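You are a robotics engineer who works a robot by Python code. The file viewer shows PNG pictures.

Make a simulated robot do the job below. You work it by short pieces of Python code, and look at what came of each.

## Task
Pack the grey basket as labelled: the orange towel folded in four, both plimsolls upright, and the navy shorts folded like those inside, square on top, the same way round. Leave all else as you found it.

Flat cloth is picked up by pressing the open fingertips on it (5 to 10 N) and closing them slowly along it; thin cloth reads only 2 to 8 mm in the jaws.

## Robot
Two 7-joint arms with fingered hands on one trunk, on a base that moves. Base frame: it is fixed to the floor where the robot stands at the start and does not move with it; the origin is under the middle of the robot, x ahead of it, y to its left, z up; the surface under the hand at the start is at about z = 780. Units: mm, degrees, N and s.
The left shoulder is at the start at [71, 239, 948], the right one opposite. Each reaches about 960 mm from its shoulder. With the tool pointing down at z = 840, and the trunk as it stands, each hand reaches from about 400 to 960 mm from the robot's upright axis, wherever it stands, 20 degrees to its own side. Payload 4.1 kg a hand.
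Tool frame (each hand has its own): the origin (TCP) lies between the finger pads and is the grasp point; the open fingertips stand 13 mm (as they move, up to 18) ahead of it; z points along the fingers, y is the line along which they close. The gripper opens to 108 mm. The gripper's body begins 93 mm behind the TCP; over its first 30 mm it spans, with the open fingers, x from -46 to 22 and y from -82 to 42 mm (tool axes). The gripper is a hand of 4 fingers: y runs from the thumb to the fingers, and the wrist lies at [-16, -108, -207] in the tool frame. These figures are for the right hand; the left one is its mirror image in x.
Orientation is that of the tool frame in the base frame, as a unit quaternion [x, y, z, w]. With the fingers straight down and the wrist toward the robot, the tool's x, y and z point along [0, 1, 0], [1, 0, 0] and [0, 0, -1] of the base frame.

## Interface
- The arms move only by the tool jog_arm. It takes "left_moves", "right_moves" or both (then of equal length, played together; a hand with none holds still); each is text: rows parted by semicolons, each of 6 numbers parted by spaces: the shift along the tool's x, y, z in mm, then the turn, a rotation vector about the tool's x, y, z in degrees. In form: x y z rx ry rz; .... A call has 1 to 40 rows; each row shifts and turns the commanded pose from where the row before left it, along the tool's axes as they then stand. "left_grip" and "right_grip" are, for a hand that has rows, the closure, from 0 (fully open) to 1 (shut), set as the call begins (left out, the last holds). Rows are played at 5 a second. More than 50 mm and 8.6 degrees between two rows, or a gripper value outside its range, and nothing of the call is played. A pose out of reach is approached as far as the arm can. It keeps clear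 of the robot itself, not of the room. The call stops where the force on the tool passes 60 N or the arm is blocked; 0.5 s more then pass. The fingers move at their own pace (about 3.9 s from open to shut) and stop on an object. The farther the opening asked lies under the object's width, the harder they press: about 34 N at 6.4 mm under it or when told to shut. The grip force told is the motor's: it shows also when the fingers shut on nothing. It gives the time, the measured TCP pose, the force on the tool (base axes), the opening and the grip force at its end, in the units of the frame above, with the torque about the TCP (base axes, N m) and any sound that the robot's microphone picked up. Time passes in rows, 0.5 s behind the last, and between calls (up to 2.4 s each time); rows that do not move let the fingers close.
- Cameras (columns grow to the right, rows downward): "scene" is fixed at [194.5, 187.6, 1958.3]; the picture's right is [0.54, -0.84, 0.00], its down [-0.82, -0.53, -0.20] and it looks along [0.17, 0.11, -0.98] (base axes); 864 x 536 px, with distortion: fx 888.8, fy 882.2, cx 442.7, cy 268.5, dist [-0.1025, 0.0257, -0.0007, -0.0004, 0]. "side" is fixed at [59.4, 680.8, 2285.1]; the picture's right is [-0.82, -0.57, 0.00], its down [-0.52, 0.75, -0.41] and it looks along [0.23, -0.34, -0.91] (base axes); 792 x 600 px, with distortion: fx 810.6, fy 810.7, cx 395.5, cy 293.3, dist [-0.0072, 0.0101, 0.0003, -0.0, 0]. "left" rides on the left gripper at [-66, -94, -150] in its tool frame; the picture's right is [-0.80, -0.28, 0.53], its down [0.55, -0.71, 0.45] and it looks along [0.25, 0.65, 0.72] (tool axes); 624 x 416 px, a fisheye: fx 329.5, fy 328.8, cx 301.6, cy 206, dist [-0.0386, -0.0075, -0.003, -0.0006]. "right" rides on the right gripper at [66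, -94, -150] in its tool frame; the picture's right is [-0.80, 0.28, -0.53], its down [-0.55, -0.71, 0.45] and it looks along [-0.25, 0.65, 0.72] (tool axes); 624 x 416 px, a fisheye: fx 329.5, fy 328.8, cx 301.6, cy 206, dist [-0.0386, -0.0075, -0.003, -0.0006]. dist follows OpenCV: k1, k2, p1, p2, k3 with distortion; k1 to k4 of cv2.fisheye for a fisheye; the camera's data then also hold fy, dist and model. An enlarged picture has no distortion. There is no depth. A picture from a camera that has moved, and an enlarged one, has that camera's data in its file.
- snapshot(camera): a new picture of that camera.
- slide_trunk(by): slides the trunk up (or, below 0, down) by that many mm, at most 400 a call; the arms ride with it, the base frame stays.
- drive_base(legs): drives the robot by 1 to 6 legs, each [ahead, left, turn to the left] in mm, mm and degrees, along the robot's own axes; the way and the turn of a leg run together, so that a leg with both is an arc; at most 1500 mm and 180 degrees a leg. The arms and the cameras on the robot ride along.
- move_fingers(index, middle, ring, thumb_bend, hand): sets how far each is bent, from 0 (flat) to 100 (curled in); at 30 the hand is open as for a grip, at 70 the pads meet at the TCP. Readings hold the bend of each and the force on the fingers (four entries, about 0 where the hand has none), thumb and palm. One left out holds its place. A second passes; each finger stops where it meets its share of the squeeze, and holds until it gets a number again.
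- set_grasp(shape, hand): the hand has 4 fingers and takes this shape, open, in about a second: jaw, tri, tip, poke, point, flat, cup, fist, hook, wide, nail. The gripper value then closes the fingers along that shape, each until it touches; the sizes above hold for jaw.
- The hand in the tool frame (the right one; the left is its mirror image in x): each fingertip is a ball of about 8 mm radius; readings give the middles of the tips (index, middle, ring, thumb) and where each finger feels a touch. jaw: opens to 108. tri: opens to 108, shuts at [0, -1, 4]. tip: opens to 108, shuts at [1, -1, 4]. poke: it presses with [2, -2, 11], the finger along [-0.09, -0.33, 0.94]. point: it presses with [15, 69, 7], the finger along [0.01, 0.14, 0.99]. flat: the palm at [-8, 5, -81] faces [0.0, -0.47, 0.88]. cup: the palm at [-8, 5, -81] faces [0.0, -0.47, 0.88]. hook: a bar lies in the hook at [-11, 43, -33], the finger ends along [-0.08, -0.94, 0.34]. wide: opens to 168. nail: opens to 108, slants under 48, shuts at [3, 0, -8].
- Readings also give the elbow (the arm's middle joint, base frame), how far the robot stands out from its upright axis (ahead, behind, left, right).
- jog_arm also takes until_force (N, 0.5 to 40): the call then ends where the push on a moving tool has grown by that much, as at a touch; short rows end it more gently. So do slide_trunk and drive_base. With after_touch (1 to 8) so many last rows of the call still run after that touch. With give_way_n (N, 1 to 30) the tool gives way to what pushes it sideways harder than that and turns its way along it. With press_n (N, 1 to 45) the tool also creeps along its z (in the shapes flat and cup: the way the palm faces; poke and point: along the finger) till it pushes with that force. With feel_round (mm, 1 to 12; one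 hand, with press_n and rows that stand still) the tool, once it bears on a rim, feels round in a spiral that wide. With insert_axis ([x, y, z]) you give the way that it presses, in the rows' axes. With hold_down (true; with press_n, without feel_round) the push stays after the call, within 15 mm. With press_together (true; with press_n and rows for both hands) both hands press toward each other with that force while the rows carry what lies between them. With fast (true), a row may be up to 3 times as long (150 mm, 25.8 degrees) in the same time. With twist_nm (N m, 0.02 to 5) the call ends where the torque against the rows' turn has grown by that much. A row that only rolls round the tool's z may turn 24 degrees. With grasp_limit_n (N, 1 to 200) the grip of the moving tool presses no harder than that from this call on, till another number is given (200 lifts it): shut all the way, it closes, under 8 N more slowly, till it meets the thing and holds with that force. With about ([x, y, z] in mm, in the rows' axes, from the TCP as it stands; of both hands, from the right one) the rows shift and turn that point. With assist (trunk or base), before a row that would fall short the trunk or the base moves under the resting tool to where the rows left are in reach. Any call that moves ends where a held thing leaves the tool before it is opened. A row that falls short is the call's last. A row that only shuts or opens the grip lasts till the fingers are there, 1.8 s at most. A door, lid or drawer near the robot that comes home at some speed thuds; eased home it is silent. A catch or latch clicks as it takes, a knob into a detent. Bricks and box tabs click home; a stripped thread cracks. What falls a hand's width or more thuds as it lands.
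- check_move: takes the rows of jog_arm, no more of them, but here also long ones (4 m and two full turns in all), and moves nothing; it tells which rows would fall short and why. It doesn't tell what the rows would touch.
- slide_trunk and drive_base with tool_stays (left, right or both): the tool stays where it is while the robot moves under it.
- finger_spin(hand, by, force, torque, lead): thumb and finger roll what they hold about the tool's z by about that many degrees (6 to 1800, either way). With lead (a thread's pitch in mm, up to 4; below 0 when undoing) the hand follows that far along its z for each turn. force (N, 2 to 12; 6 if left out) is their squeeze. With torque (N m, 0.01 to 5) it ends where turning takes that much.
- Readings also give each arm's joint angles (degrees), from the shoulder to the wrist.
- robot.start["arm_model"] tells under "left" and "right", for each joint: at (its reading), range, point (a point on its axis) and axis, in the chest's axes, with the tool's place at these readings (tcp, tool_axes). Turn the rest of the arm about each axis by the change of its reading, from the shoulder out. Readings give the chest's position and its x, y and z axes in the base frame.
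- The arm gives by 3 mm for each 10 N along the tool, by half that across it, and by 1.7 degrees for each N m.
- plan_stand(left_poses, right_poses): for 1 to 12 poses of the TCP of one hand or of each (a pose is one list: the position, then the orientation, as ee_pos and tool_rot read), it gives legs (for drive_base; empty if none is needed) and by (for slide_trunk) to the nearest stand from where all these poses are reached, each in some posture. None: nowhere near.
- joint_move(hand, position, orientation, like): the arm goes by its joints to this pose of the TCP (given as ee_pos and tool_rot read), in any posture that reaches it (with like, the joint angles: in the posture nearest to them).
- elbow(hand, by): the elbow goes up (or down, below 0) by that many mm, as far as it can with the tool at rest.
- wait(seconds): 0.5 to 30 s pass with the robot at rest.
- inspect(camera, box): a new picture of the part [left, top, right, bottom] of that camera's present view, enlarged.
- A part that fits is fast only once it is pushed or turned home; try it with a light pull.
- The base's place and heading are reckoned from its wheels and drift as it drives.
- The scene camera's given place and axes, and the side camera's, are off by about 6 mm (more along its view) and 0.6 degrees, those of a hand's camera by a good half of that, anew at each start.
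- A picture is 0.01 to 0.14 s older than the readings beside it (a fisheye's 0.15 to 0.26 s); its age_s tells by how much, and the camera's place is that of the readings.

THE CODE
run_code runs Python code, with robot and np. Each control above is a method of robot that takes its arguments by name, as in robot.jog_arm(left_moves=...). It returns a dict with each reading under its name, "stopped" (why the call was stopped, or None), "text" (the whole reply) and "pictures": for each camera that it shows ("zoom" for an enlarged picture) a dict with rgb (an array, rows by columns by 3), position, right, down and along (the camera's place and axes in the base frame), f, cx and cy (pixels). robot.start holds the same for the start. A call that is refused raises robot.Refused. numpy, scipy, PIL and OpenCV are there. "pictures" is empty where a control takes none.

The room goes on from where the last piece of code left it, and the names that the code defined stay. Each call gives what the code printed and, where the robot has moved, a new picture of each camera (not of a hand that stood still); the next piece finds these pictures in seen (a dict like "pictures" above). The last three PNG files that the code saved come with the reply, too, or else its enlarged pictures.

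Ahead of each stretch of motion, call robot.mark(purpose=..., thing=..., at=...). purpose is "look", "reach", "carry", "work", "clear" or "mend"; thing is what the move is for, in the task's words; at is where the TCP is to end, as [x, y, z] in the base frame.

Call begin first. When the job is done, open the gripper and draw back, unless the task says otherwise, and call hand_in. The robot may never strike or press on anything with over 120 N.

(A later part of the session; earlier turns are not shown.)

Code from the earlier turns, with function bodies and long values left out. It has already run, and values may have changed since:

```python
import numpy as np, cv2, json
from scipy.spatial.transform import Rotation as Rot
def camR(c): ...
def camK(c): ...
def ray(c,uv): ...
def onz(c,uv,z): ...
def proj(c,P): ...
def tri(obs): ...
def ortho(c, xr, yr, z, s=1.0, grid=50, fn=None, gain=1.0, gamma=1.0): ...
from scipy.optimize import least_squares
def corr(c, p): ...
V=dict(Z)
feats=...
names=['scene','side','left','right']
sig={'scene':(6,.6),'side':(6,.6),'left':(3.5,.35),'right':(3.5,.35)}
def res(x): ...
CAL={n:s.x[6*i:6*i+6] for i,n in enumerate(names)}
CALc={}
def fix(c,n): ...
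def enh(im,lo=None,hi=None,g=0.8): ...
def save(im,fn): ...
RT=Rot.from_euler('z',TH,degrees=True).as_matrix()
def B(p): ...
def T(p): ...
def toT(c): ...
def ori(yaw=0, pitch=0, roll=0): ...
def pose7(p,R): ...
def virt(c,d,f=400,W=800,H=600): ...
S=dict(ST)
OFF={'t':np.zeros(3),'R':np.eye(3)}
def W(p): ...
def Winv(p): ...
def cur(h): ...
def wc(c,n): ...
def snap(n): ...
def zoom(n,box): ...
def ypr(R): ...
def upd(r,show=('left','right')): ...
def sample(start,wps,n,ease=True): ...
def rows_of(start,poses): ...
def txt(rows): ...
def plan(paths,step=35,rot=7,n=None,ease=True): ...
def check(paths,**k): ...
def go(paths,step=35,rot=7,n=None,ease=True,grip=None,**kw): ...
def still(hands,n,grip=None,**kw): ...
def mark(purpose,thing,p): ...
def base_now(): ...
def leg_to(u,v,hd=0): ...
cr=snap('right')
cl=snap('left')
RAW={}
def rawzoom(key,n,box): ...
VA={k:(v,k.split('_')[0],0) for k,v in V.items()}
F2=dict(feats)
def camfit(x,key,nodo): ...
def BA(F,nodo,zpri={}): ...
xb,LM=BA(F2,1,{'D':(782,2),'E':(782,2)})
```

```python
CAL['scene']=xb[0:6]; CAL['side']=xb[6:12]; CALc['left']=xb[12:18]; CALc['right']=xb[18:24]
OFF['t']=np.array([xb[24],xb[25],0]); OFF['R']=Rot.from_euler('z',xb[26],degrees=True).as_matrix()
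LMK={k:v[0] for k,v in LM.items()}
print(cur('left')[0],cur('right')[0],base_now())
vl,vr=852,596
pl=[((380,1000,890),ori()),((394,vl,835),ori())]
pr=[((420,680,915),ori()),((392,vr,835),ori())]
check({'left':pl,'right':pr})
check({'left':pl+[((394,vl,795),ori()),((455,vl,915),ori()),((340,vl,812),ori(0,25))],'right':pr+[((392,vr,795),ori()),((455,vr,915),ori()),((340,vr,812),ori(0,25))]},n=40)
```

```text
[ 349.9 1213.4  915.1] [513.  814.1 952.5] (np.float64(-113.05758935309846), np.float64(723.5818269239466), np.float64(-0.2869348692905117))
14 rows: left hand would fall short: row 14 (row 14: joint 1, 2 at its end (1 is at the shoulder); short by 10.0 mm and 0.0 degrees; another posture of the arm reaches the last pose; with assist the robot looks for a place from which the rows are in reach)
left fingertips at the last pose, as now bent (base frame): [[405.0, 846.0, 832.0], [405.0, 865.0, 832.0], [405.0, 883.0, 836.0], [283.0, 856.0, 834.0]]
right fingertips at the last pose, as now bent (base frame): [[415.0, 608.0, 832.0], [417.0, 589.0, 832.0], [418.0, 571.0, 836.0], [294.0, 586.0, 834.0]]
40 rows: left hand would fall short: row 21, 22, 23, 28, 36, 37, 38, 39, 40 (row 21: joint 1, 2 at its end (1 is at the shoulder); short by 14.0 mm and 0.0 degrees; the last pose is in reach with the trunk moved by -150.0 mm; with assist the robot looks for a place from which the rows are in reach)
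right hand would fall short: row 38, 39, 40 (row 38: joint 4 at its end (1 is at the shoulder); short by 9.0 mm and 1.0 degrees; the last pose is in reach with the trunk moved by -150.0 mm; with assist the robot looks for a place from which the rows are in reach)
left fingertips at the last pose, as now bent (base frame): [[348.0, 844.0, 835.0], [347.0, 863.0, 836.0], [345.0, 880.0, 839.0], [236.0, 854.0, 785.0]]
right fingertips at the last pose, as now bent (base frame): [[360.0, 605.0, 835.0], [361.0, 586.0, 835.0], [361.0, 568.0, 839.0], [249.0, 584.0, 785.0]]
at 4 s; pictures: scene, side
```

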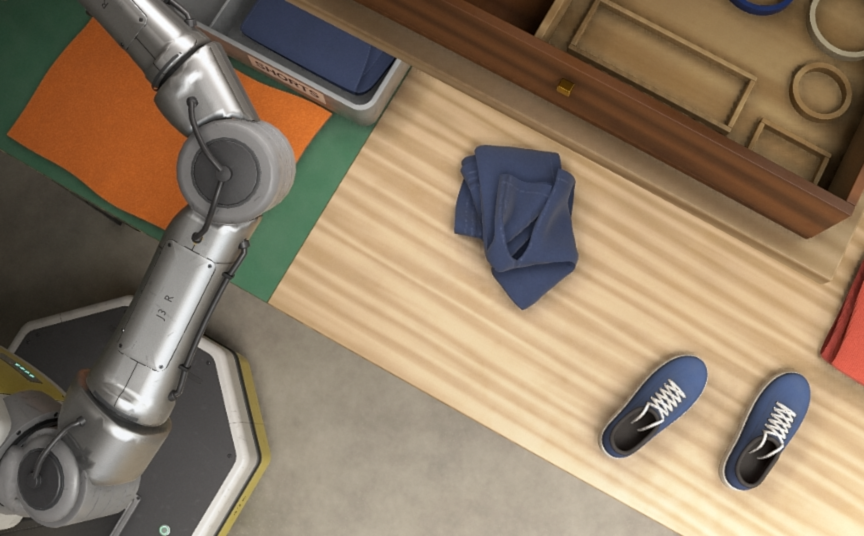

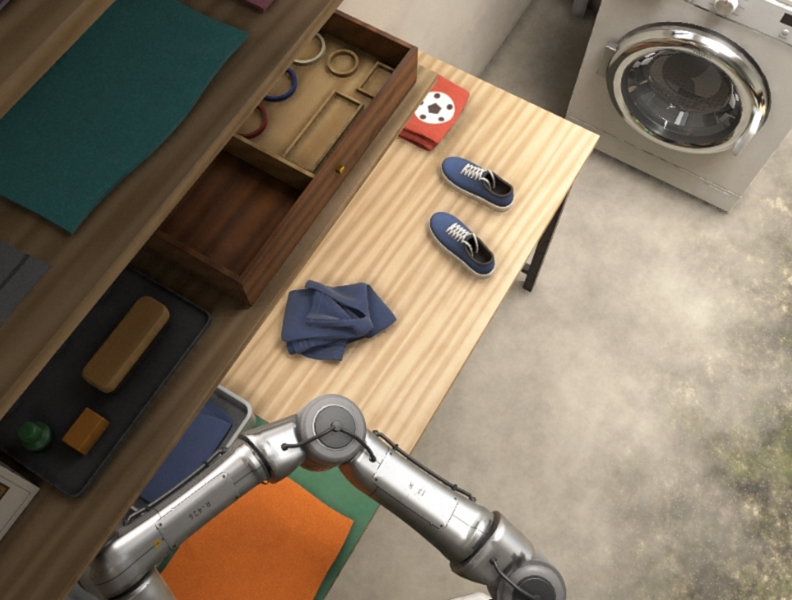

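```python
AM=robot.start['arm_model']
def fk(h,q,full=False):
    m=AM[h]; R=np.eye(3); t=np.zeros(3); pts=[]; axs=[]
    for i in range(7):
        a=np.array(m['axis'][i]); a=a/np.linalg.norm(a); p=np.array(m['point'][i])
        pts.append(R@p+t); axs.append(R@a)
        th=np.radians(q[i]-m['at'][i]); K=np.array([[0,-a[2],a[1]],[a[2],0,-a[0]],[-a[1],a[0],0]])
        Ri=np.eye(3)+np.sin(th)*K+(1-np.cos(th))*K@K
        t=R@(p-Ri@p)+t; R=R@Ri
    P=R@np.array(m['tcp'])+t; Q=R@np.array(m['tool_axes']).T
    return (P,Q,np.array(pts),np.array(axs)) if full else (P,Q)
def chest_now(): return W(S['chest position']), OFF['R']@RT.T@np.array(S['chest axes']).T
def chest_at(u,v,hd,z): return np.array([u+1.6,v,z]),Rot.from_euler('z',hd,degrees=True).as_matrix()
def ik(h,ch,p,R,q0,it=60,center=0.02):
    pc=ch[1].T@(np.array(p,float)-ch[0]); Rc=ch[1].T@R; q=np.array(q0,float); rg=np.array(AM[h]['range']); mid=rg.mean(1); half=(rg[:,1]-rg[:,0])/2
    for k in range(it):
        P,Q,pts,axs=fk(h,q,True)
        e=np.r_[pc-P,200*Rot.from_matrix(Rc@Q.T).as_rotvec()]
        J=np.r_[np.cross(axs,P-pts).T,200*axs.T]
        Ji=J.T@np.linalg.inv(J@J.T+25*np.eye(6))
        g=-((q-mid)/half)**5*center*(k<it-8)
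        dq=Ji@e+(np.eye(7)-Ji@J)@g
        dq*=min(1,0.2/max(np.abs(dq).max(),1e-9)); q=np.clip(q+np.degrees(dq),rg[:,0],rg[:,1])
    P,Q,pts,axs=fk(h,q,True)
    err=np.linalg.norm(pc-P)+200*Rot.from_matrix(Rc@Q.T).magnitude()
    return q,err,pts@ch[1].T+ch[0],np.minimum(q-rg[:,0],rg[:,1]-q).min()
for h in('left','right'):
    ch=chest_now(); P,Q=fk(h,S[h+'_joint angles']); print(h,ch[1]@P+ch[0],cur(h)[0],S[h+'_joint angles'])
def track(h,ch,wps,q0=None,verbose=True,**k):
    q=np.array(S[h+'_joint angles'] if q0 is None else q0,float); out=[]
    for p,R in wps:
        q,err,pts,mg=ik(h,ch,p,R,q,**k); out.append((q,err,pts,mg))
        if verbose: print('   ',np.array(p),'q',q.round(0),'err %.1f mg %.0f'%(err,mg),'elb',pts[3].round(0))
    return out
Lw=pl+[((394,vl,795),ori()),((455,vl,915),ori()),((340,vl,812),ori(0,25)),((390,760,850),ori(-45)),((390,722,797),ori(-90)),((390,722,1000),ori(-80,10)),((550,900,1060),ori(-30,20)),((720,985,1000),ori(0,20)),((590,985,830),ori(0,10))]
for u,z in[(-113,1100),(-230,948),(-230,1100),(-200,1200)]:
    print(u,z); track('left',chest_at(u,723,0,z),Lw)
```

```text
left [ 346.6 1211.1  917.5] [ 349.9 1213.4  915.1] [1.3, 83.0, 34.5, 130.0, 84.5, -92.6, 36.1]
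right [509.7 812.2 954.9] [513.  814.1 952.5] [106.4, 29.5, -64.2, 78.0, -108.8, 92.8, -110.9]
-113 1100
    [ 380 1000  890] q [ 29.  70. -32. 144.  44. -90.  71.] err 41.1 mg 0 elb [ 107. 1301.  999.]
    [394 852 835] q [  46.   47.  -60.  142.   28. -103.   85.] err 0.0 mg 2 elb [ 229. 1188.  940.]
    [394 852 795] q [ 44.  48. -66. 139.  23. -97.  87.] err 0.0 mg 5 elb [ 219. 1195.  934.]
    [455 852 915] q [ 62.  53. -59. 135.  46. -97.  86.] err 0.0 mg 9 elb [ 270. 1192. 1043.]
    [340 852 812] q [  34.   46.  -82.  144.  -24. -103.   88.] err 14.6 mg 0 elb [ 168. 1195.  877.]
    [390 760 850] q [ 63.  52. -72. 137.  43. -67.  57.] err 0.0 mg 7 elb [ 273. 1185. 1035.]
    [390 722 797] q [ 72.  49. -81. 122.  78. -43.  -2.] err 0.0 mg 22 elb [ 303. 1152. 1069.]
    [ 390  722 1000] q [ 82.  60. -66. 131.  91. -44.  12.] err 0.0 mg 13 elb [ 275. 1192. 1166.]
    [ 550  900 1060] q [ 75.  75. -63. 124.  58. -47.  52.] err 0.0 mg 20 elb [ 197. 1266. 1166.]
    [ 720  985 1000] q [ 73.  59. -67.  93.  40. -56.  65.] err 0.0 mg 51 elb [ 273. 1199. 1111.]
    [590 985 830] q [ 56.  64. -69. 112.  29. -60.  77.] err 0.0 mg 32 elb [ 215. 1248. 1043.]
-230 948
    [ 380 1000  890] q [ 62.  72. -39. 126.  67. -90.  63.] err 0.0 mg 18 elb [  80. 1270.  966.]
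    [394 852 835] q [ 73.  54. -58. 125.  56. -93.  81.] err 0.0 mg 19 elb [ 171. 1179.  954.]
    [394 852 795] q [ 72.  55. -64. 125.  52. -88.  83.] err 0.0 mg 19 elb [ 167. 1185.  948.]
    [455 852 915] q [ 88.  55. -63. 110.  67. -87.  73.] err 0.0 mg 28 elb [ 180. 1156. 1034.]
    [340 852 812] q [ 70.  59. -77. 144.  16. -96. 100.] err 1.1 mg 0 elb [ 148. 1207.  937.]
    [390 760 850] q [ 90.  56. -74. 117.  76. -58.  42.] err 0.0 mg 27 elb [ 177. 1158. 1041.]
    [390 722 797] q [ 84.  46. -67. 100. 107. -60. -22.] err 0.0 mg 44 elb [ 210. 1112.  991.]
    [ 390  722 1000] q [ 94.  51. -54.  97. 114. -64. -10.] err 0.0 mg 47 elb [ 190. 1125. 1068.]
    [ 550  900 1060] q [ 96.  63. -65.  89.  85. -54.  25.] err 0.0 mg 55 elb [ 145. 1181. 1090.]
    [ 720  985 1000] q [ 97.  39. -73.  43.  70. -50.  31.] err 0.0 mg 41 elb [ 222. 1048. 1059.]
    [590 985 830] q [ 80.  59. -75.  90.  55. -57.  61.] err 0.0 mg 54 elb [ 162. 1190.  995.]
-230 1100
    [ 380 1000  890] q [ 42.  64. -40. 127.  46. -84.  63.] err 0.0 mg 17 elb [  58. 1268. 1007.]
    [394 852 835] q [ 52.  45. -57. 121.  33. -91.  76.] err 0.0 mg 23 elb [ 142. 1167.  963.]
    [394 852 795] q [ 50.  45. -62. 119.  29. -86.  77.] err 0.0 mg 25 elb [ 135. 1170.  952.]
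    [455 852 915] q [ 65.  47. -58. 112.  46. -87.  73.] err 0.0 mg 28 elb [ 179. 1156. 1043.]
    [340 852 812] q [ 41.  48. -73. 131. -10. -88.  89.] err 0.0 mg 13 elb [  87. 1196.  915.]
    [390 760 850] q [ 70.  50. -75. 116.  55. -55.  45.] err 0.0 mg 28 elb [ 181. 1159. 1069.]
    [390 722 797] q [ 74.  41. -76.  97.  98. -48. -26.] err 0.0 mg 47 elb [ 210. 1105. 1067.]
    [ 390  722 1000] q [ 83.  52. -64. 107. 104. -50. -10.] err 0.0 mg 37 elb [ 190. 1149. 1152.]
    [ 550  900 1060] q [ 81.  64. -69. 100.  68. -42.  36.] err 0.0 mg 44 elb [ 142. 1211. 1168.]
    [ 720  985 1000] q [ 82.  42. -72.  55.  53. -43.  47.] err 0.0 mg 53 elb [ 219. 1091. 1121.]
    [590 985 830] q [ 65.  52. -73.  86.  38. -50.  66.] err 0.0 mg 58 elb [ 160. 1184. 1045.]
-200 1200
    [ 380 1000  890] q [ 28.  58. -40. 127.  31. -80.  61.] err 0.0 mg 17 elb [  42. 1259. 1027.]
    [394 852 835] q [ 36.  38. -55. 118.  17. -88.  70.] err 0.0 mg 26 elb [ 114. 1151.  967.]
    [394 852 795] q [ 34.  38. -58. 114.  14. -82.  71.] err 0.0 mg 30 elb [ 103. 1150.  956.]
    [455 852 915] q [ 49.  40. -53. 113.  30. -89.  69.] err 0.0 mg 26 elb [ 170. 1146. 1032.]
    [340 852 812] q [ 22.  40. -67. 122. -26. -78.  83.] err 0.0 mg 22 elb [  26. 1176.  923.]
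    [390 760 850] q [ 56.  45. -74. 115.  40. -55.  45.] err 0.0 mg 29 elb [ 184. 1159. 1075.]
    [390 722 797] q [ 68.  39. -84.  97.  90. -38. -25.] err 0.0 mg 47 elb [ 232. 1102. 1123.]
    [ 390  722 1000] q [ 77.  53. -73. 114.  92. -39.  -5.] err 0.0 mg 30 elb [ 212. 1163. 1215.]
    [ 550  900 1060] q [ 68.  64. -66. 107.  50. -39.  46.] err 0.0 mg 37 elb [ 156. 1231. 1199.]
    [ 720  985 1000] q [ 69.  42. -66.  64.  37. -42.  56.] err 0.0 mg 62 elb [ 228. 1122. 1146.]
    [590 985 830] q [ 51.  48. -66.  84.  25. -48.  68.] err 0.0 mg 60 elb [ 162. 1181. 1063.]
at 4 s; pictures: none, as the robot has not moved
```

```python
mark('reach','orange towel',(394,852,795))
upd(robot.drive_base(legs=[leg_to(-212,723.5,0)]))
upd(robot.slide_trunk(by=180,tool_stays='both'))
print(base_now(),S['chest position'],S['left_joint angles'],S['right_joint angles'])
pl=[((350,1000,890),ori()),((394,vl,835),ori())]
pr=[((400,690,900),ori()),((392,vr,835),ori())]
_t=robot.check_move(**{h+'_moves':txt(r) for h,r in plan({'left':pl+[((394,vl,795),ori()),((455,vl,915),ori()),((340,vl,812),ori(0,25))],'right':pr+[((392,vr,795),ori()),((455,vr,915),ori()),((340,vr,812),ori(0,25))]},n=40).items()})['text']; print(_t)
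```

```text
t 5.9 stopped: None
  left [ 250.3 1217.3  914.3] ypr [-0.1 -0.1 -0.1] F [-0.5, -0.2, 1.1] open 107.5 gf 0.0 ff [0.1, 0.1, 0.0, 0.0, 0.0, 0.0] elb [-112. 1348.  919.]
  right [415.2 818.8 952.2] ypr [-0.1 -0.1 -0.1] F [1.4, -2.1, -2.1] open 107.8 gf 0.0 ff [0.0, 0.1, 0.0, 0.1, 0.1, 0.1] elb [ 238.  480. 1106.]
t 9.1 stopped: None
  left [ 250.1 1217.3  913.9] ypr [-0.1 -0.1 -0.1] F [-0.4, 0.6, 1.8] open 107.5 gf 0.0 ff [0.0, 0.1, 0.1, 0.0, 0.0, 0.0] elb [-162. 1321.  983.]
  right [415.  818.4 951.9] ypr [-0.1 -0.1 -0.1] F [0.2, -1.8, -0.6] open 107.8 gf 0.0 ff [0.0, 0.0, 0.0, 0.0, 0.0, 0.0] elb [ 260.  472. 1190.]
(np.float64(-212.03771219818842), np.float64(726.4706470240741), np.float64(-0.18693486929051162)) [-251.3, 698.9, 1127.2] [-10.6, 66.3, 20.2, 135.2, 59.5, -80.8, 31.3] [93.5, 26.6, -72.7, 86.8, -120.5, 84.3, -99.5]
every row is in reach
left fingertips at the last pose, as now bent (base frame): [[347.0, 843.0, 836.0], [347.0, 862.0, 836.0], [345.0, 880.0, 840.0], [235.0, 853.0, 786.0]]
right fingertips at the last pose, as now bent (base frame): [[359.0, 605.0, 835.0], [361.0, 586.0, 836.0], [360.0, 568.0, 839.0], [249.0, 584.0, 786.0]]
at 9 s; pictures: scene, right, left, side
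```

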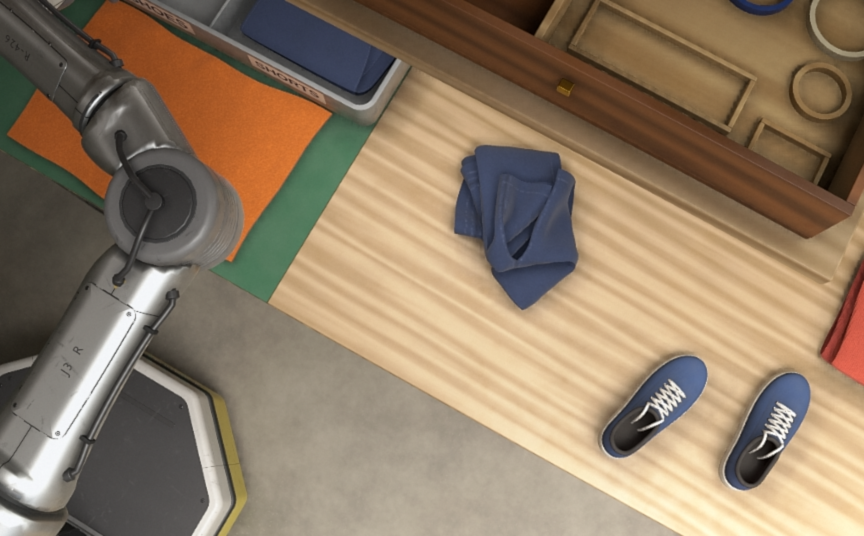

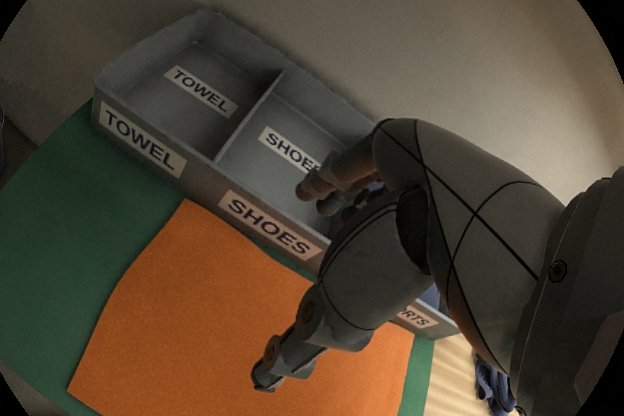

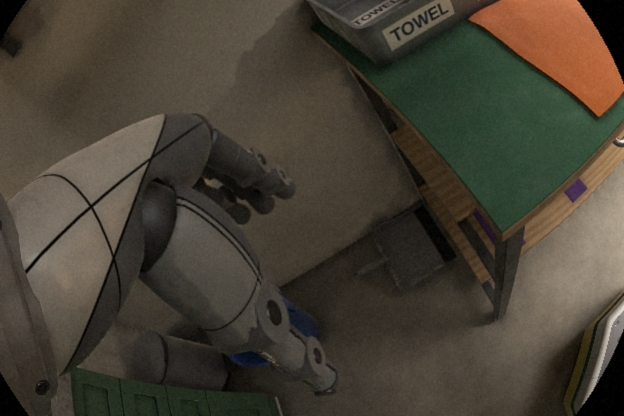

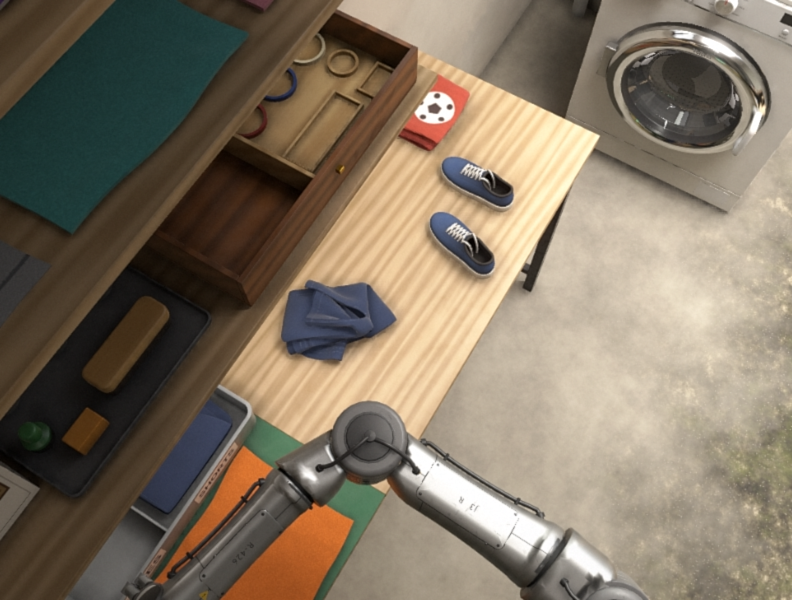

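```python
mark('reach','orange towel',(394,vl,835))
go({'left':pl,'right':pr},step=42,grip=0.35)
print(S['left_fingertips'],S['right_fingertips'],S['left_joint angles'],S['right_joint angles'])
cr=snap('right'); cl=snap('left')
a=ortho(cl,(220,620),(480,960),787,s=1.5,grid=50,gain=1.2,gamma=.8); b=ortho(cr,(220,620),(480,960),787,s=1.5,grid=50,gain=1.2,gamma=.8)
save(np.hstack([a,b]),'o1.png')
```

```text
t 12.7 stopped: None
  > left joints allow a turn about the tool's z of: [250.0, -80.0]
  > right joints allow a turn about the tool's z of: [300.0, -40.0]
  left [393.  851.  836.7] ypr [-0.1 -0.1 -0.1] F [-1.0, 0.1, 0.6] open 70.0 gf 0.0 ff [0.0, 0.1, 0.0, 0.0, 0.1, 0.0] elb [ 125. 1130.  896.]
  right [391.6 595.6 836.5] ypr [-0.1 -0.2  0. ] F [1.1, -1.1, -0.7] open 70.0 gf 0.1 ff [0.1, 0.0, 0.1, 0.1, 0.0, 0.0] elb [ 194.  273. 1144.]
[[-9.1, 43.1, 5.3], [9.6, 42.3, 3.8], [27.5, 42.7, -0.2], [4.6, -42.8, 3.0]] [[7.7, 43.0, 3.8], [-9.7, 41.4, 4.2], [-27.9, 44.3, 0.0], [-4.2, -43.3, 3.0]] [39.2, 33.9, -45.2, 122.2, 21.8, -99.4, 63.8] [77.4, 54.8, -79.2, 110.0, -130.0, 70.5, -99.3]
at 13 s; pictures: scene, right, left, side, o1.png
```

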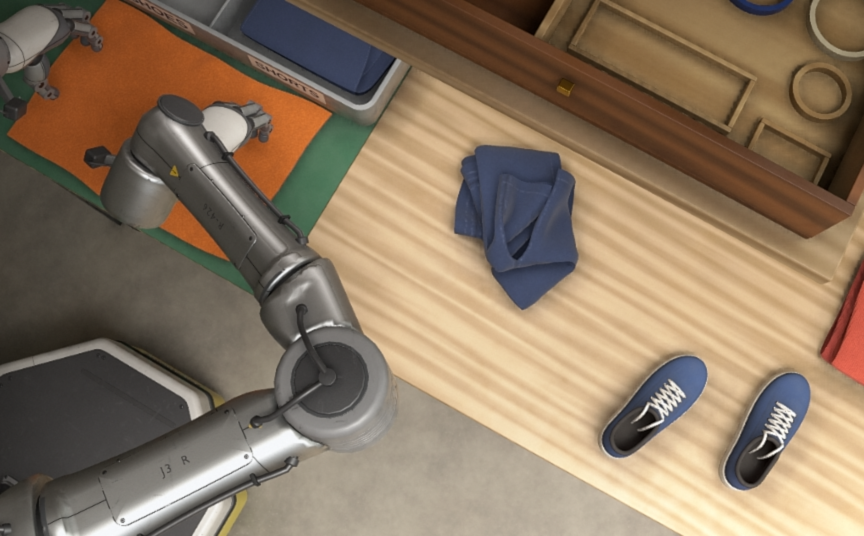

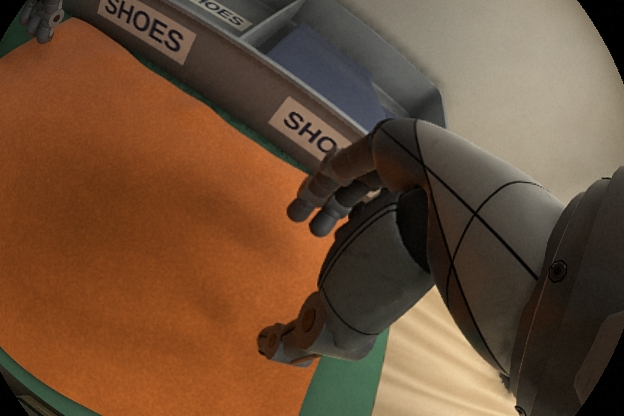

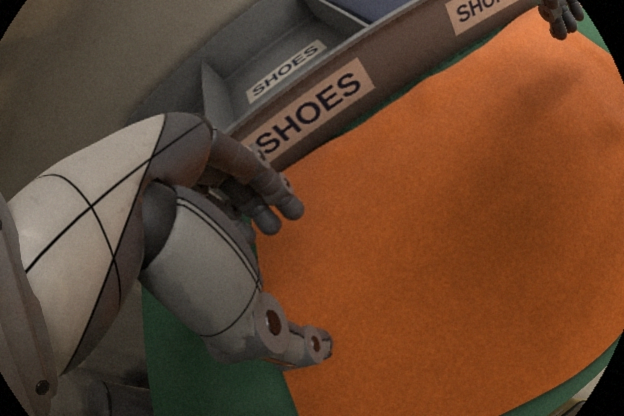

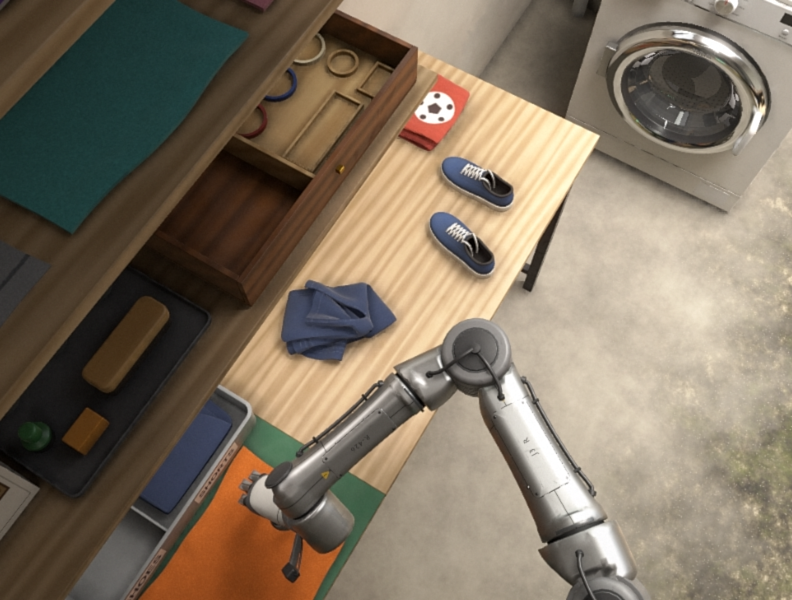

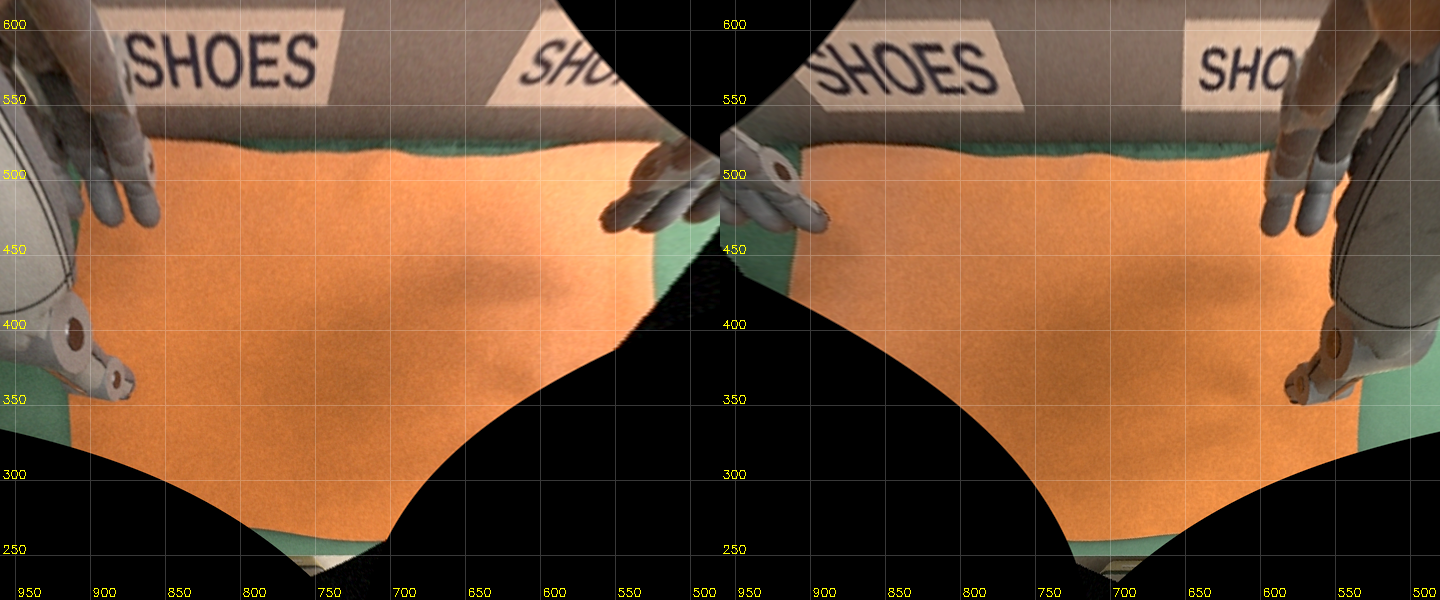

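```python
mark('reach','orange towel',(395,vl,798))
go({'left':[((395,vl,806),ori())],'right':[((393,vr,806),ori())]},step=12)
still(['left','right'],6,press_n=7)
print(S['left_fingertips'],S['right_fingertips'])
```

```text
t 13.9 stopped: None
  > left joints allow a turn about the tool's z of: [250.0, -30.0]
  > right joints allow a turn about the tool's z of: [300.0, -40.0]
  left [395.4 852.  805.9] ypr [-0.1 -0.2  0. ] F [-0.7, 1.2, 0.9] open 70.0 gf 0.1 ff [0.0, 0.1, 0.0, 0.0, 0.0, 0.0] elb [ 112. 1131.  884.]
  right [392.7 595.6 806.1] ypr [-0.1 -0.1 -0.1] F [-0.1, -1.4, 0.6] open 70.0 gf 0.0 ff [0.0, 0.1, 0.0, 0.0, 0.0, 0.1] elb [ 196.  277. 1125.]
t 15.5 stopped: None
  > left joints allow a turn about the tool's z of: [250.0, -30.0]
  > right joints allow a turn about the tool's z of: [310.0, -40.0]
  left [394.7 852.2 795.9] ypr [-0.1 -0.  -0.2] F [-0.9, 0.3, 3.4] open 70.0 gf 0.0 ff [0.1, 0.0, 0.0, 0.0, 0.0, 0.0] elb [ 107. 1132.  880.]
  right [393.5 595.8 794.7] ypr [-0.1  0.2 -0.1] F [0.0, -3.9, 8.2] open 70.0 gf 0.1 ff [0.1, 0.0, 0.0, 0.1, 0.0, 0.1] elb [ 196.  279. 1118.]
[[-9.1, 43.1, 5.3], [9.6, 42.3, 3.8], [27.5, 42.7, -0.2], [4.6, -42.8, 3.0]] [[7.7, 43.0, 3.8], [-9.7, 41.4, 4.2], [-27.9, 44.3, 0.0], [-4.2, -43.3, 3.0]]
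at 15 s; pictures: scene, right, left, side
```

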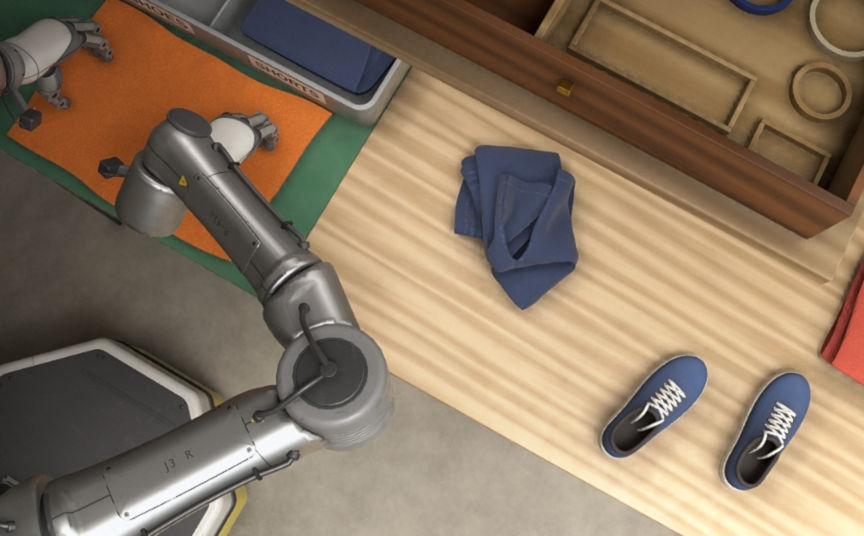

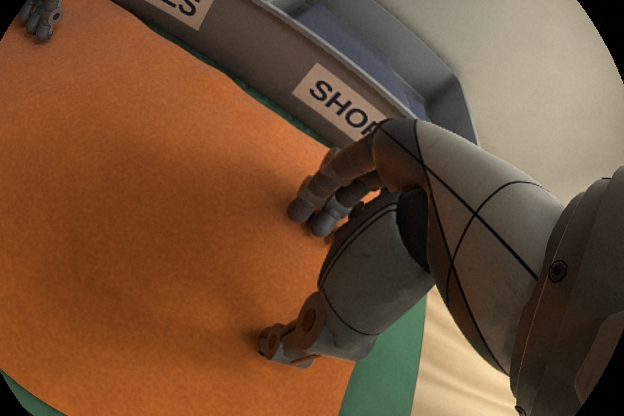

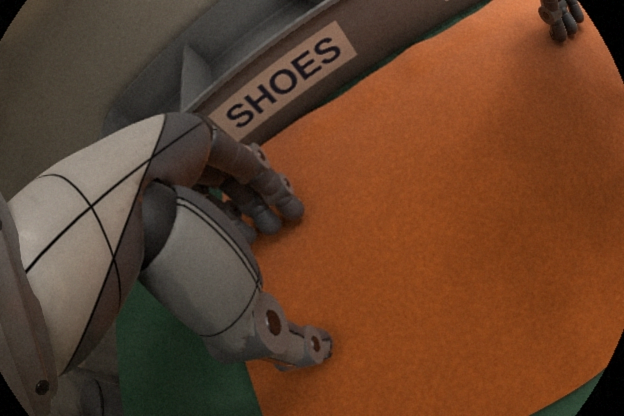

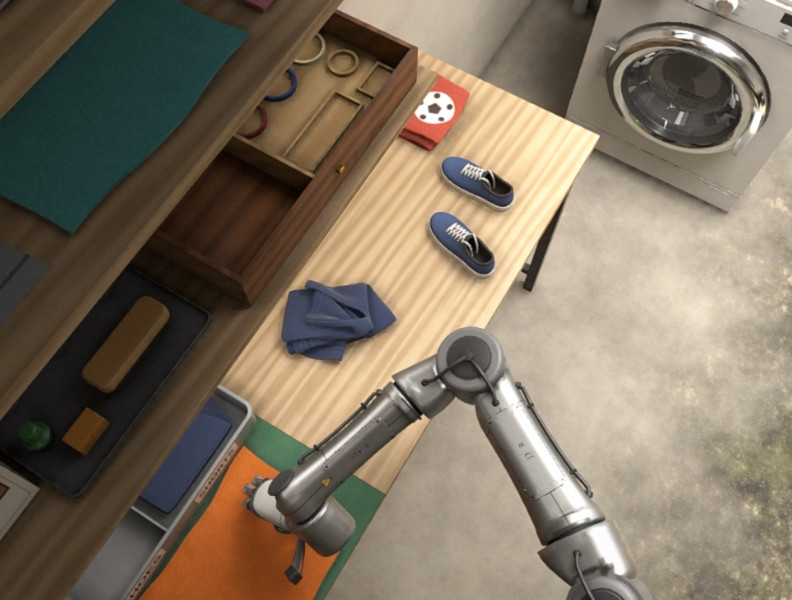

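```python
still(['left','right'],3,press_n=7)
mark('work','orange towel',(395,vl,795))
still(['left','right'],15,grip=1.0,press_n=7)
print(S['left_fingertips'],S['right_fingertips'])
```

```text
t 16.3 stopped: None
  > left joints allow a turn about the tool's z of: [250.0, -30.0]
  > right joints allow a turn about the tool's z of: [310.0, -40.0]
  left [395.2 852.1 795. ] ypr [-0.1  0.2 -0.1] F [-1.5, -0.2, 5.8] open 68.9 gf 0.0 ff [0.0, 0.0, 0.0, 0.1, 0.0, 0.1] elb [ 107. 1132.  879.]
  right [393.1 595.6 794.9] ypr [ 0.1  0.6 -0.1] F [0.6, -1.4, 7.5] open 69.7 gf 0.0 ff [0.0, 0.0, 0.0, 0.0, 0.1, 0.0] elb [ 196.  278. 1117.]
t 21.4 stopped: stopped in row 8 (right hand): the held thing left the tool; the commanded pose is now the measured one
  > left joints allow a turn about the tool's z of: [250.0, -30.0]
  > right joints allow a turn about the tool's z of: [310.0, -40.0]
  > stopped in row 8 (right hand): the held thing left the tool; the commanded pose is now the measured one
  left [395.7 852.6 795.7] ypr [ 0.   0.2 -0.2] F [-2.1, -1.1, 4.0] open 11.8 gf 34.3 ff [0.1, 0.0, 0.0, 0.0, 0.1, 0.0] elb [ 107. 1132.  879.]
  right [394.7 593.8 796.3] ypr [ 0.1  0.6 -0. ] F [2.7, -3.2, 4.1] open 0.0 gf 0.0 ff [0.1, 0.0, 0.0, 0.1, 0.0, 0.0] elb [ 195.  276. 1119.]
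[[-9.9, 15.9, 3.8], [10.5, 16.6, 1.4], [27.3, 14.7, -0.8], [-4.5, 4.4, -2.1]] [[9.3, 10.9, 6.0], [-11.0, 2.7, 3.5], [-26.0, 2.6, 0.0], [3.0, 1.2, 1.5]]
at 22 s; pictures: scene, right, left, side
```

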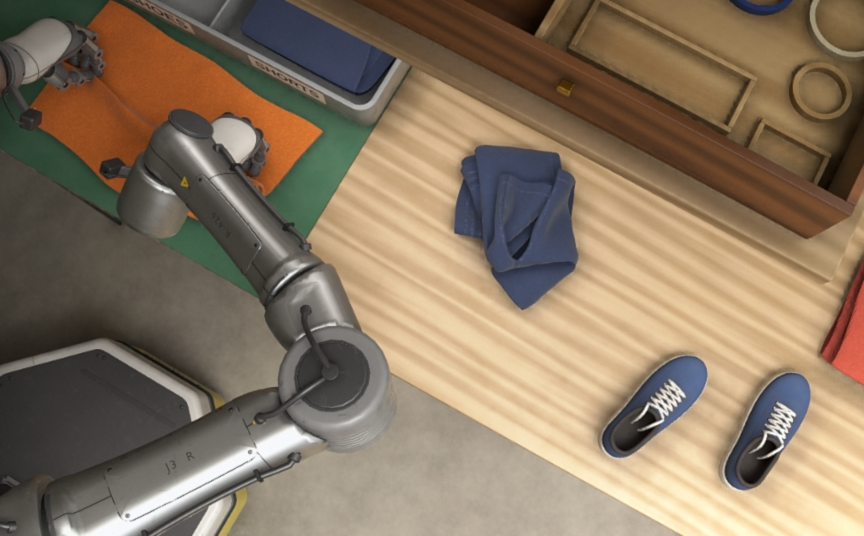

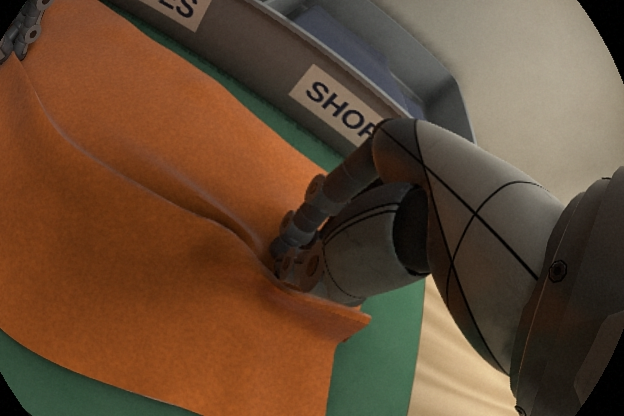

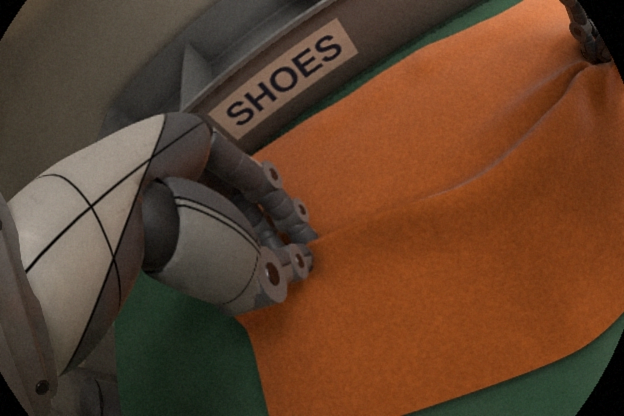

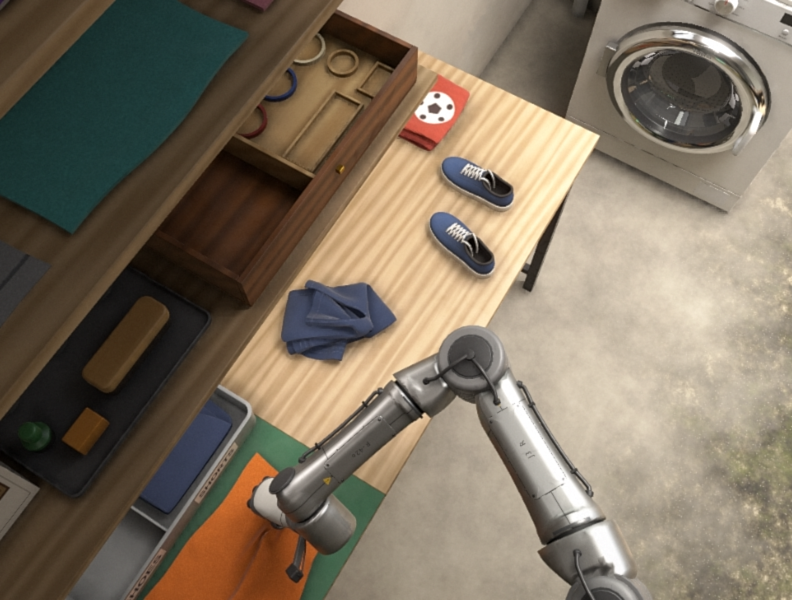

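```python
a=zoom('right',[200,180,400,360]); b=zoom('left',[200,160,400,340]); c=zoom('left',[520,0,624,110]); d=zoom('right',[0,0,100,100])
save(np.hstack([enh(a['rgb'],0,170,.7),enh(b['rgb'],0,170,.7)]),'a.png'); save(np.hstack([enh(c['rgb'],0,200,.7),enh(d['rgb'],0,170,.7)]),'b.png')
e=zoom('scene',[0,0,340,260]); ortho(e,(230,560),(480,960),787,s=2,fn='c.png')
print(S['right_bend'],S['left_bend'])
```

```text
[65.0, 71.0, 71.0, 70.0] [63.0, 65.0, 65.0, 76.0]
at 26 s; pictures: a.png, b.png, c.png
```

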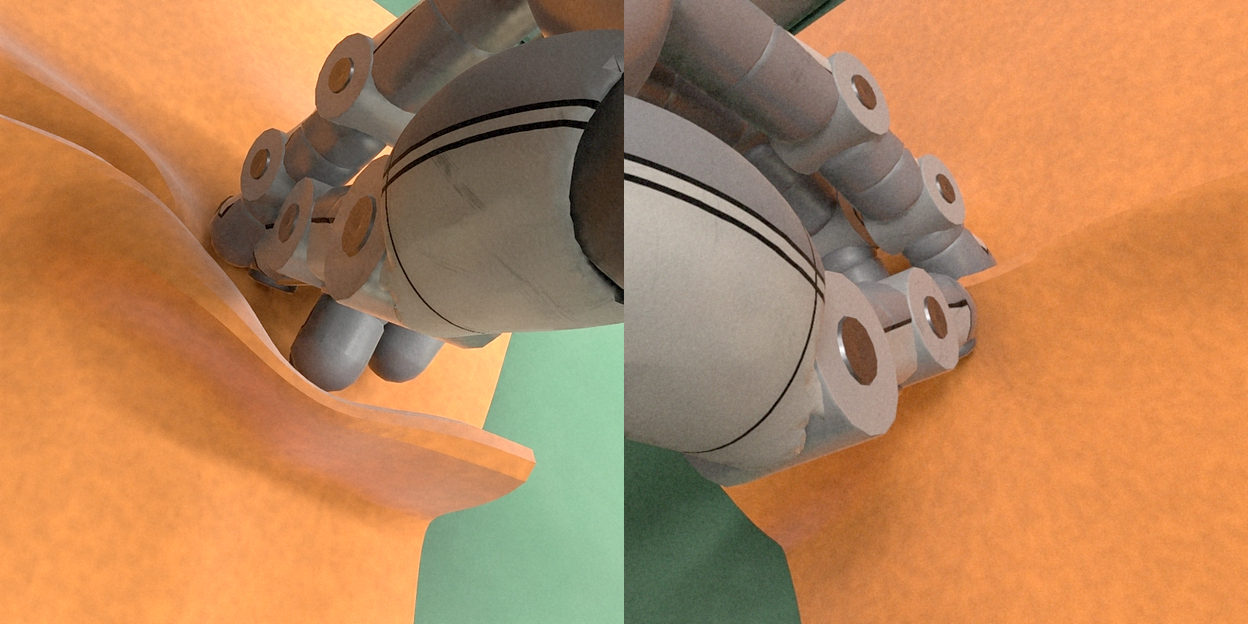

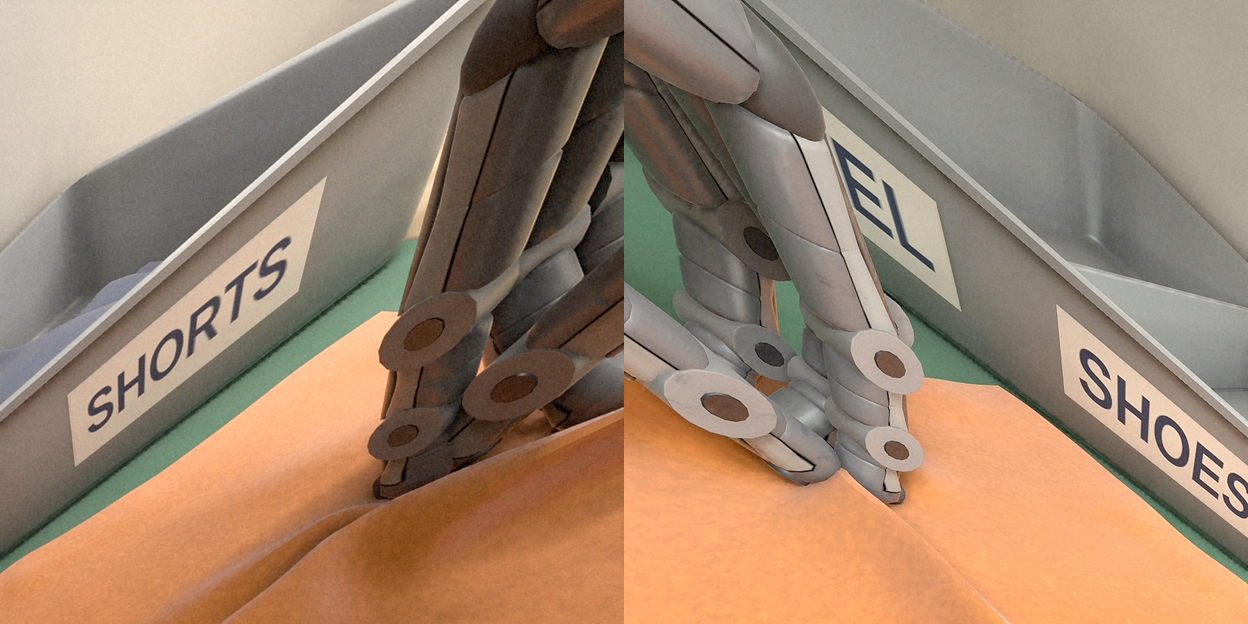

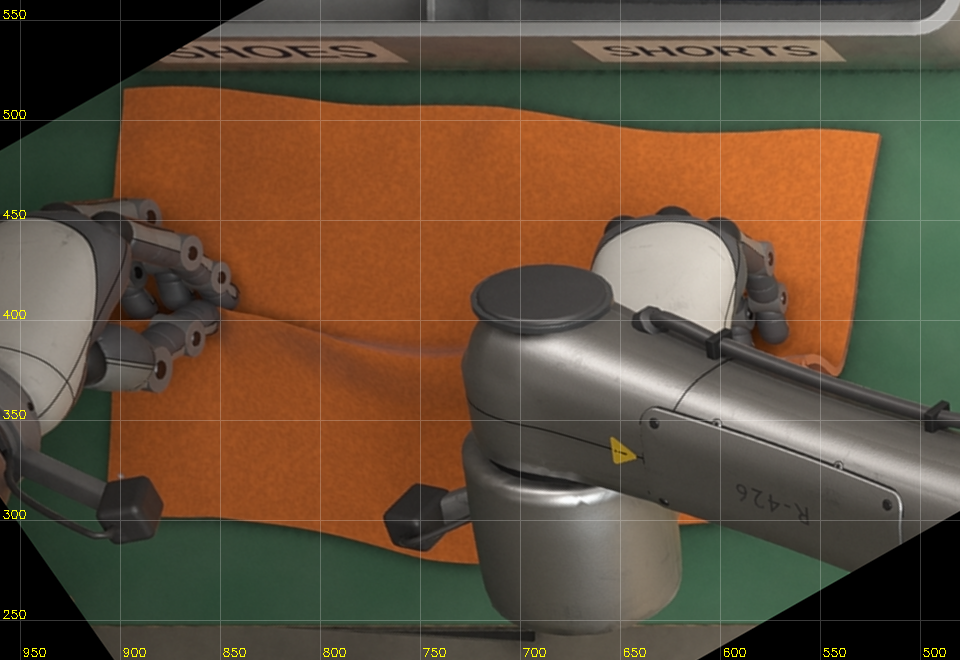

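```python
mark('mend','orange towel',(380,vr,830))
go({'right':[((393,vr,822),ori())]},step=14)
go({'right':[((380,vr,832),ori())]},n=6,grip=0.45)
a=zoom('right',[120,140,420,400]); save(enh(a['rgb'],0,170,.7),'a.png')
e=zoom('scene',[0,0,340,260]); ortho(e,(230,560),(480,960),787,s=2,fn='c.png')
e=zoom('side',[130,420,400,600]); ortho(e,(230,560),(480,960),787,s=2,fn='b.png')
print(S['left_opening'],S['left_fingertips'])
```

```text
t 27.3 stopped: None
  > right joints allow a turn about the tool's z of: [300.0, -40.0]
  right [392.1 596.9 820.5] ypr [ 0.2  0.2 -0.1] F [1.0, -2.4, 0.0] open 0.0 gf 26.1 ff [0.0, 0.0, 0.0, 0.1, 0.1, 0.0] elb [ 195.  276. 1134.]
t 29.2 stopped: None
  > right joints allow a turn about the tool's z of: [300.0, -40.0]
  right [379.7 595.6 832. ] ypr [-0.1 -0.3  0. ] F [1.3, -2.2, -0.6] open 59.9 gf 0.2 ff [0.0, 0.0, 0.0, 0.0, 0.1, 0.0] elb [ 193.  271. 1141.]
5.9 [[-10.1, 16.9, 6.2], [10.4, 16.6, 2.0], [27.2, 10.6, -0.2], [-4.6, 5.2, -0.9]]
at 29 s; pictures: scene, right, left, side, a.png, c.png, b.png
```

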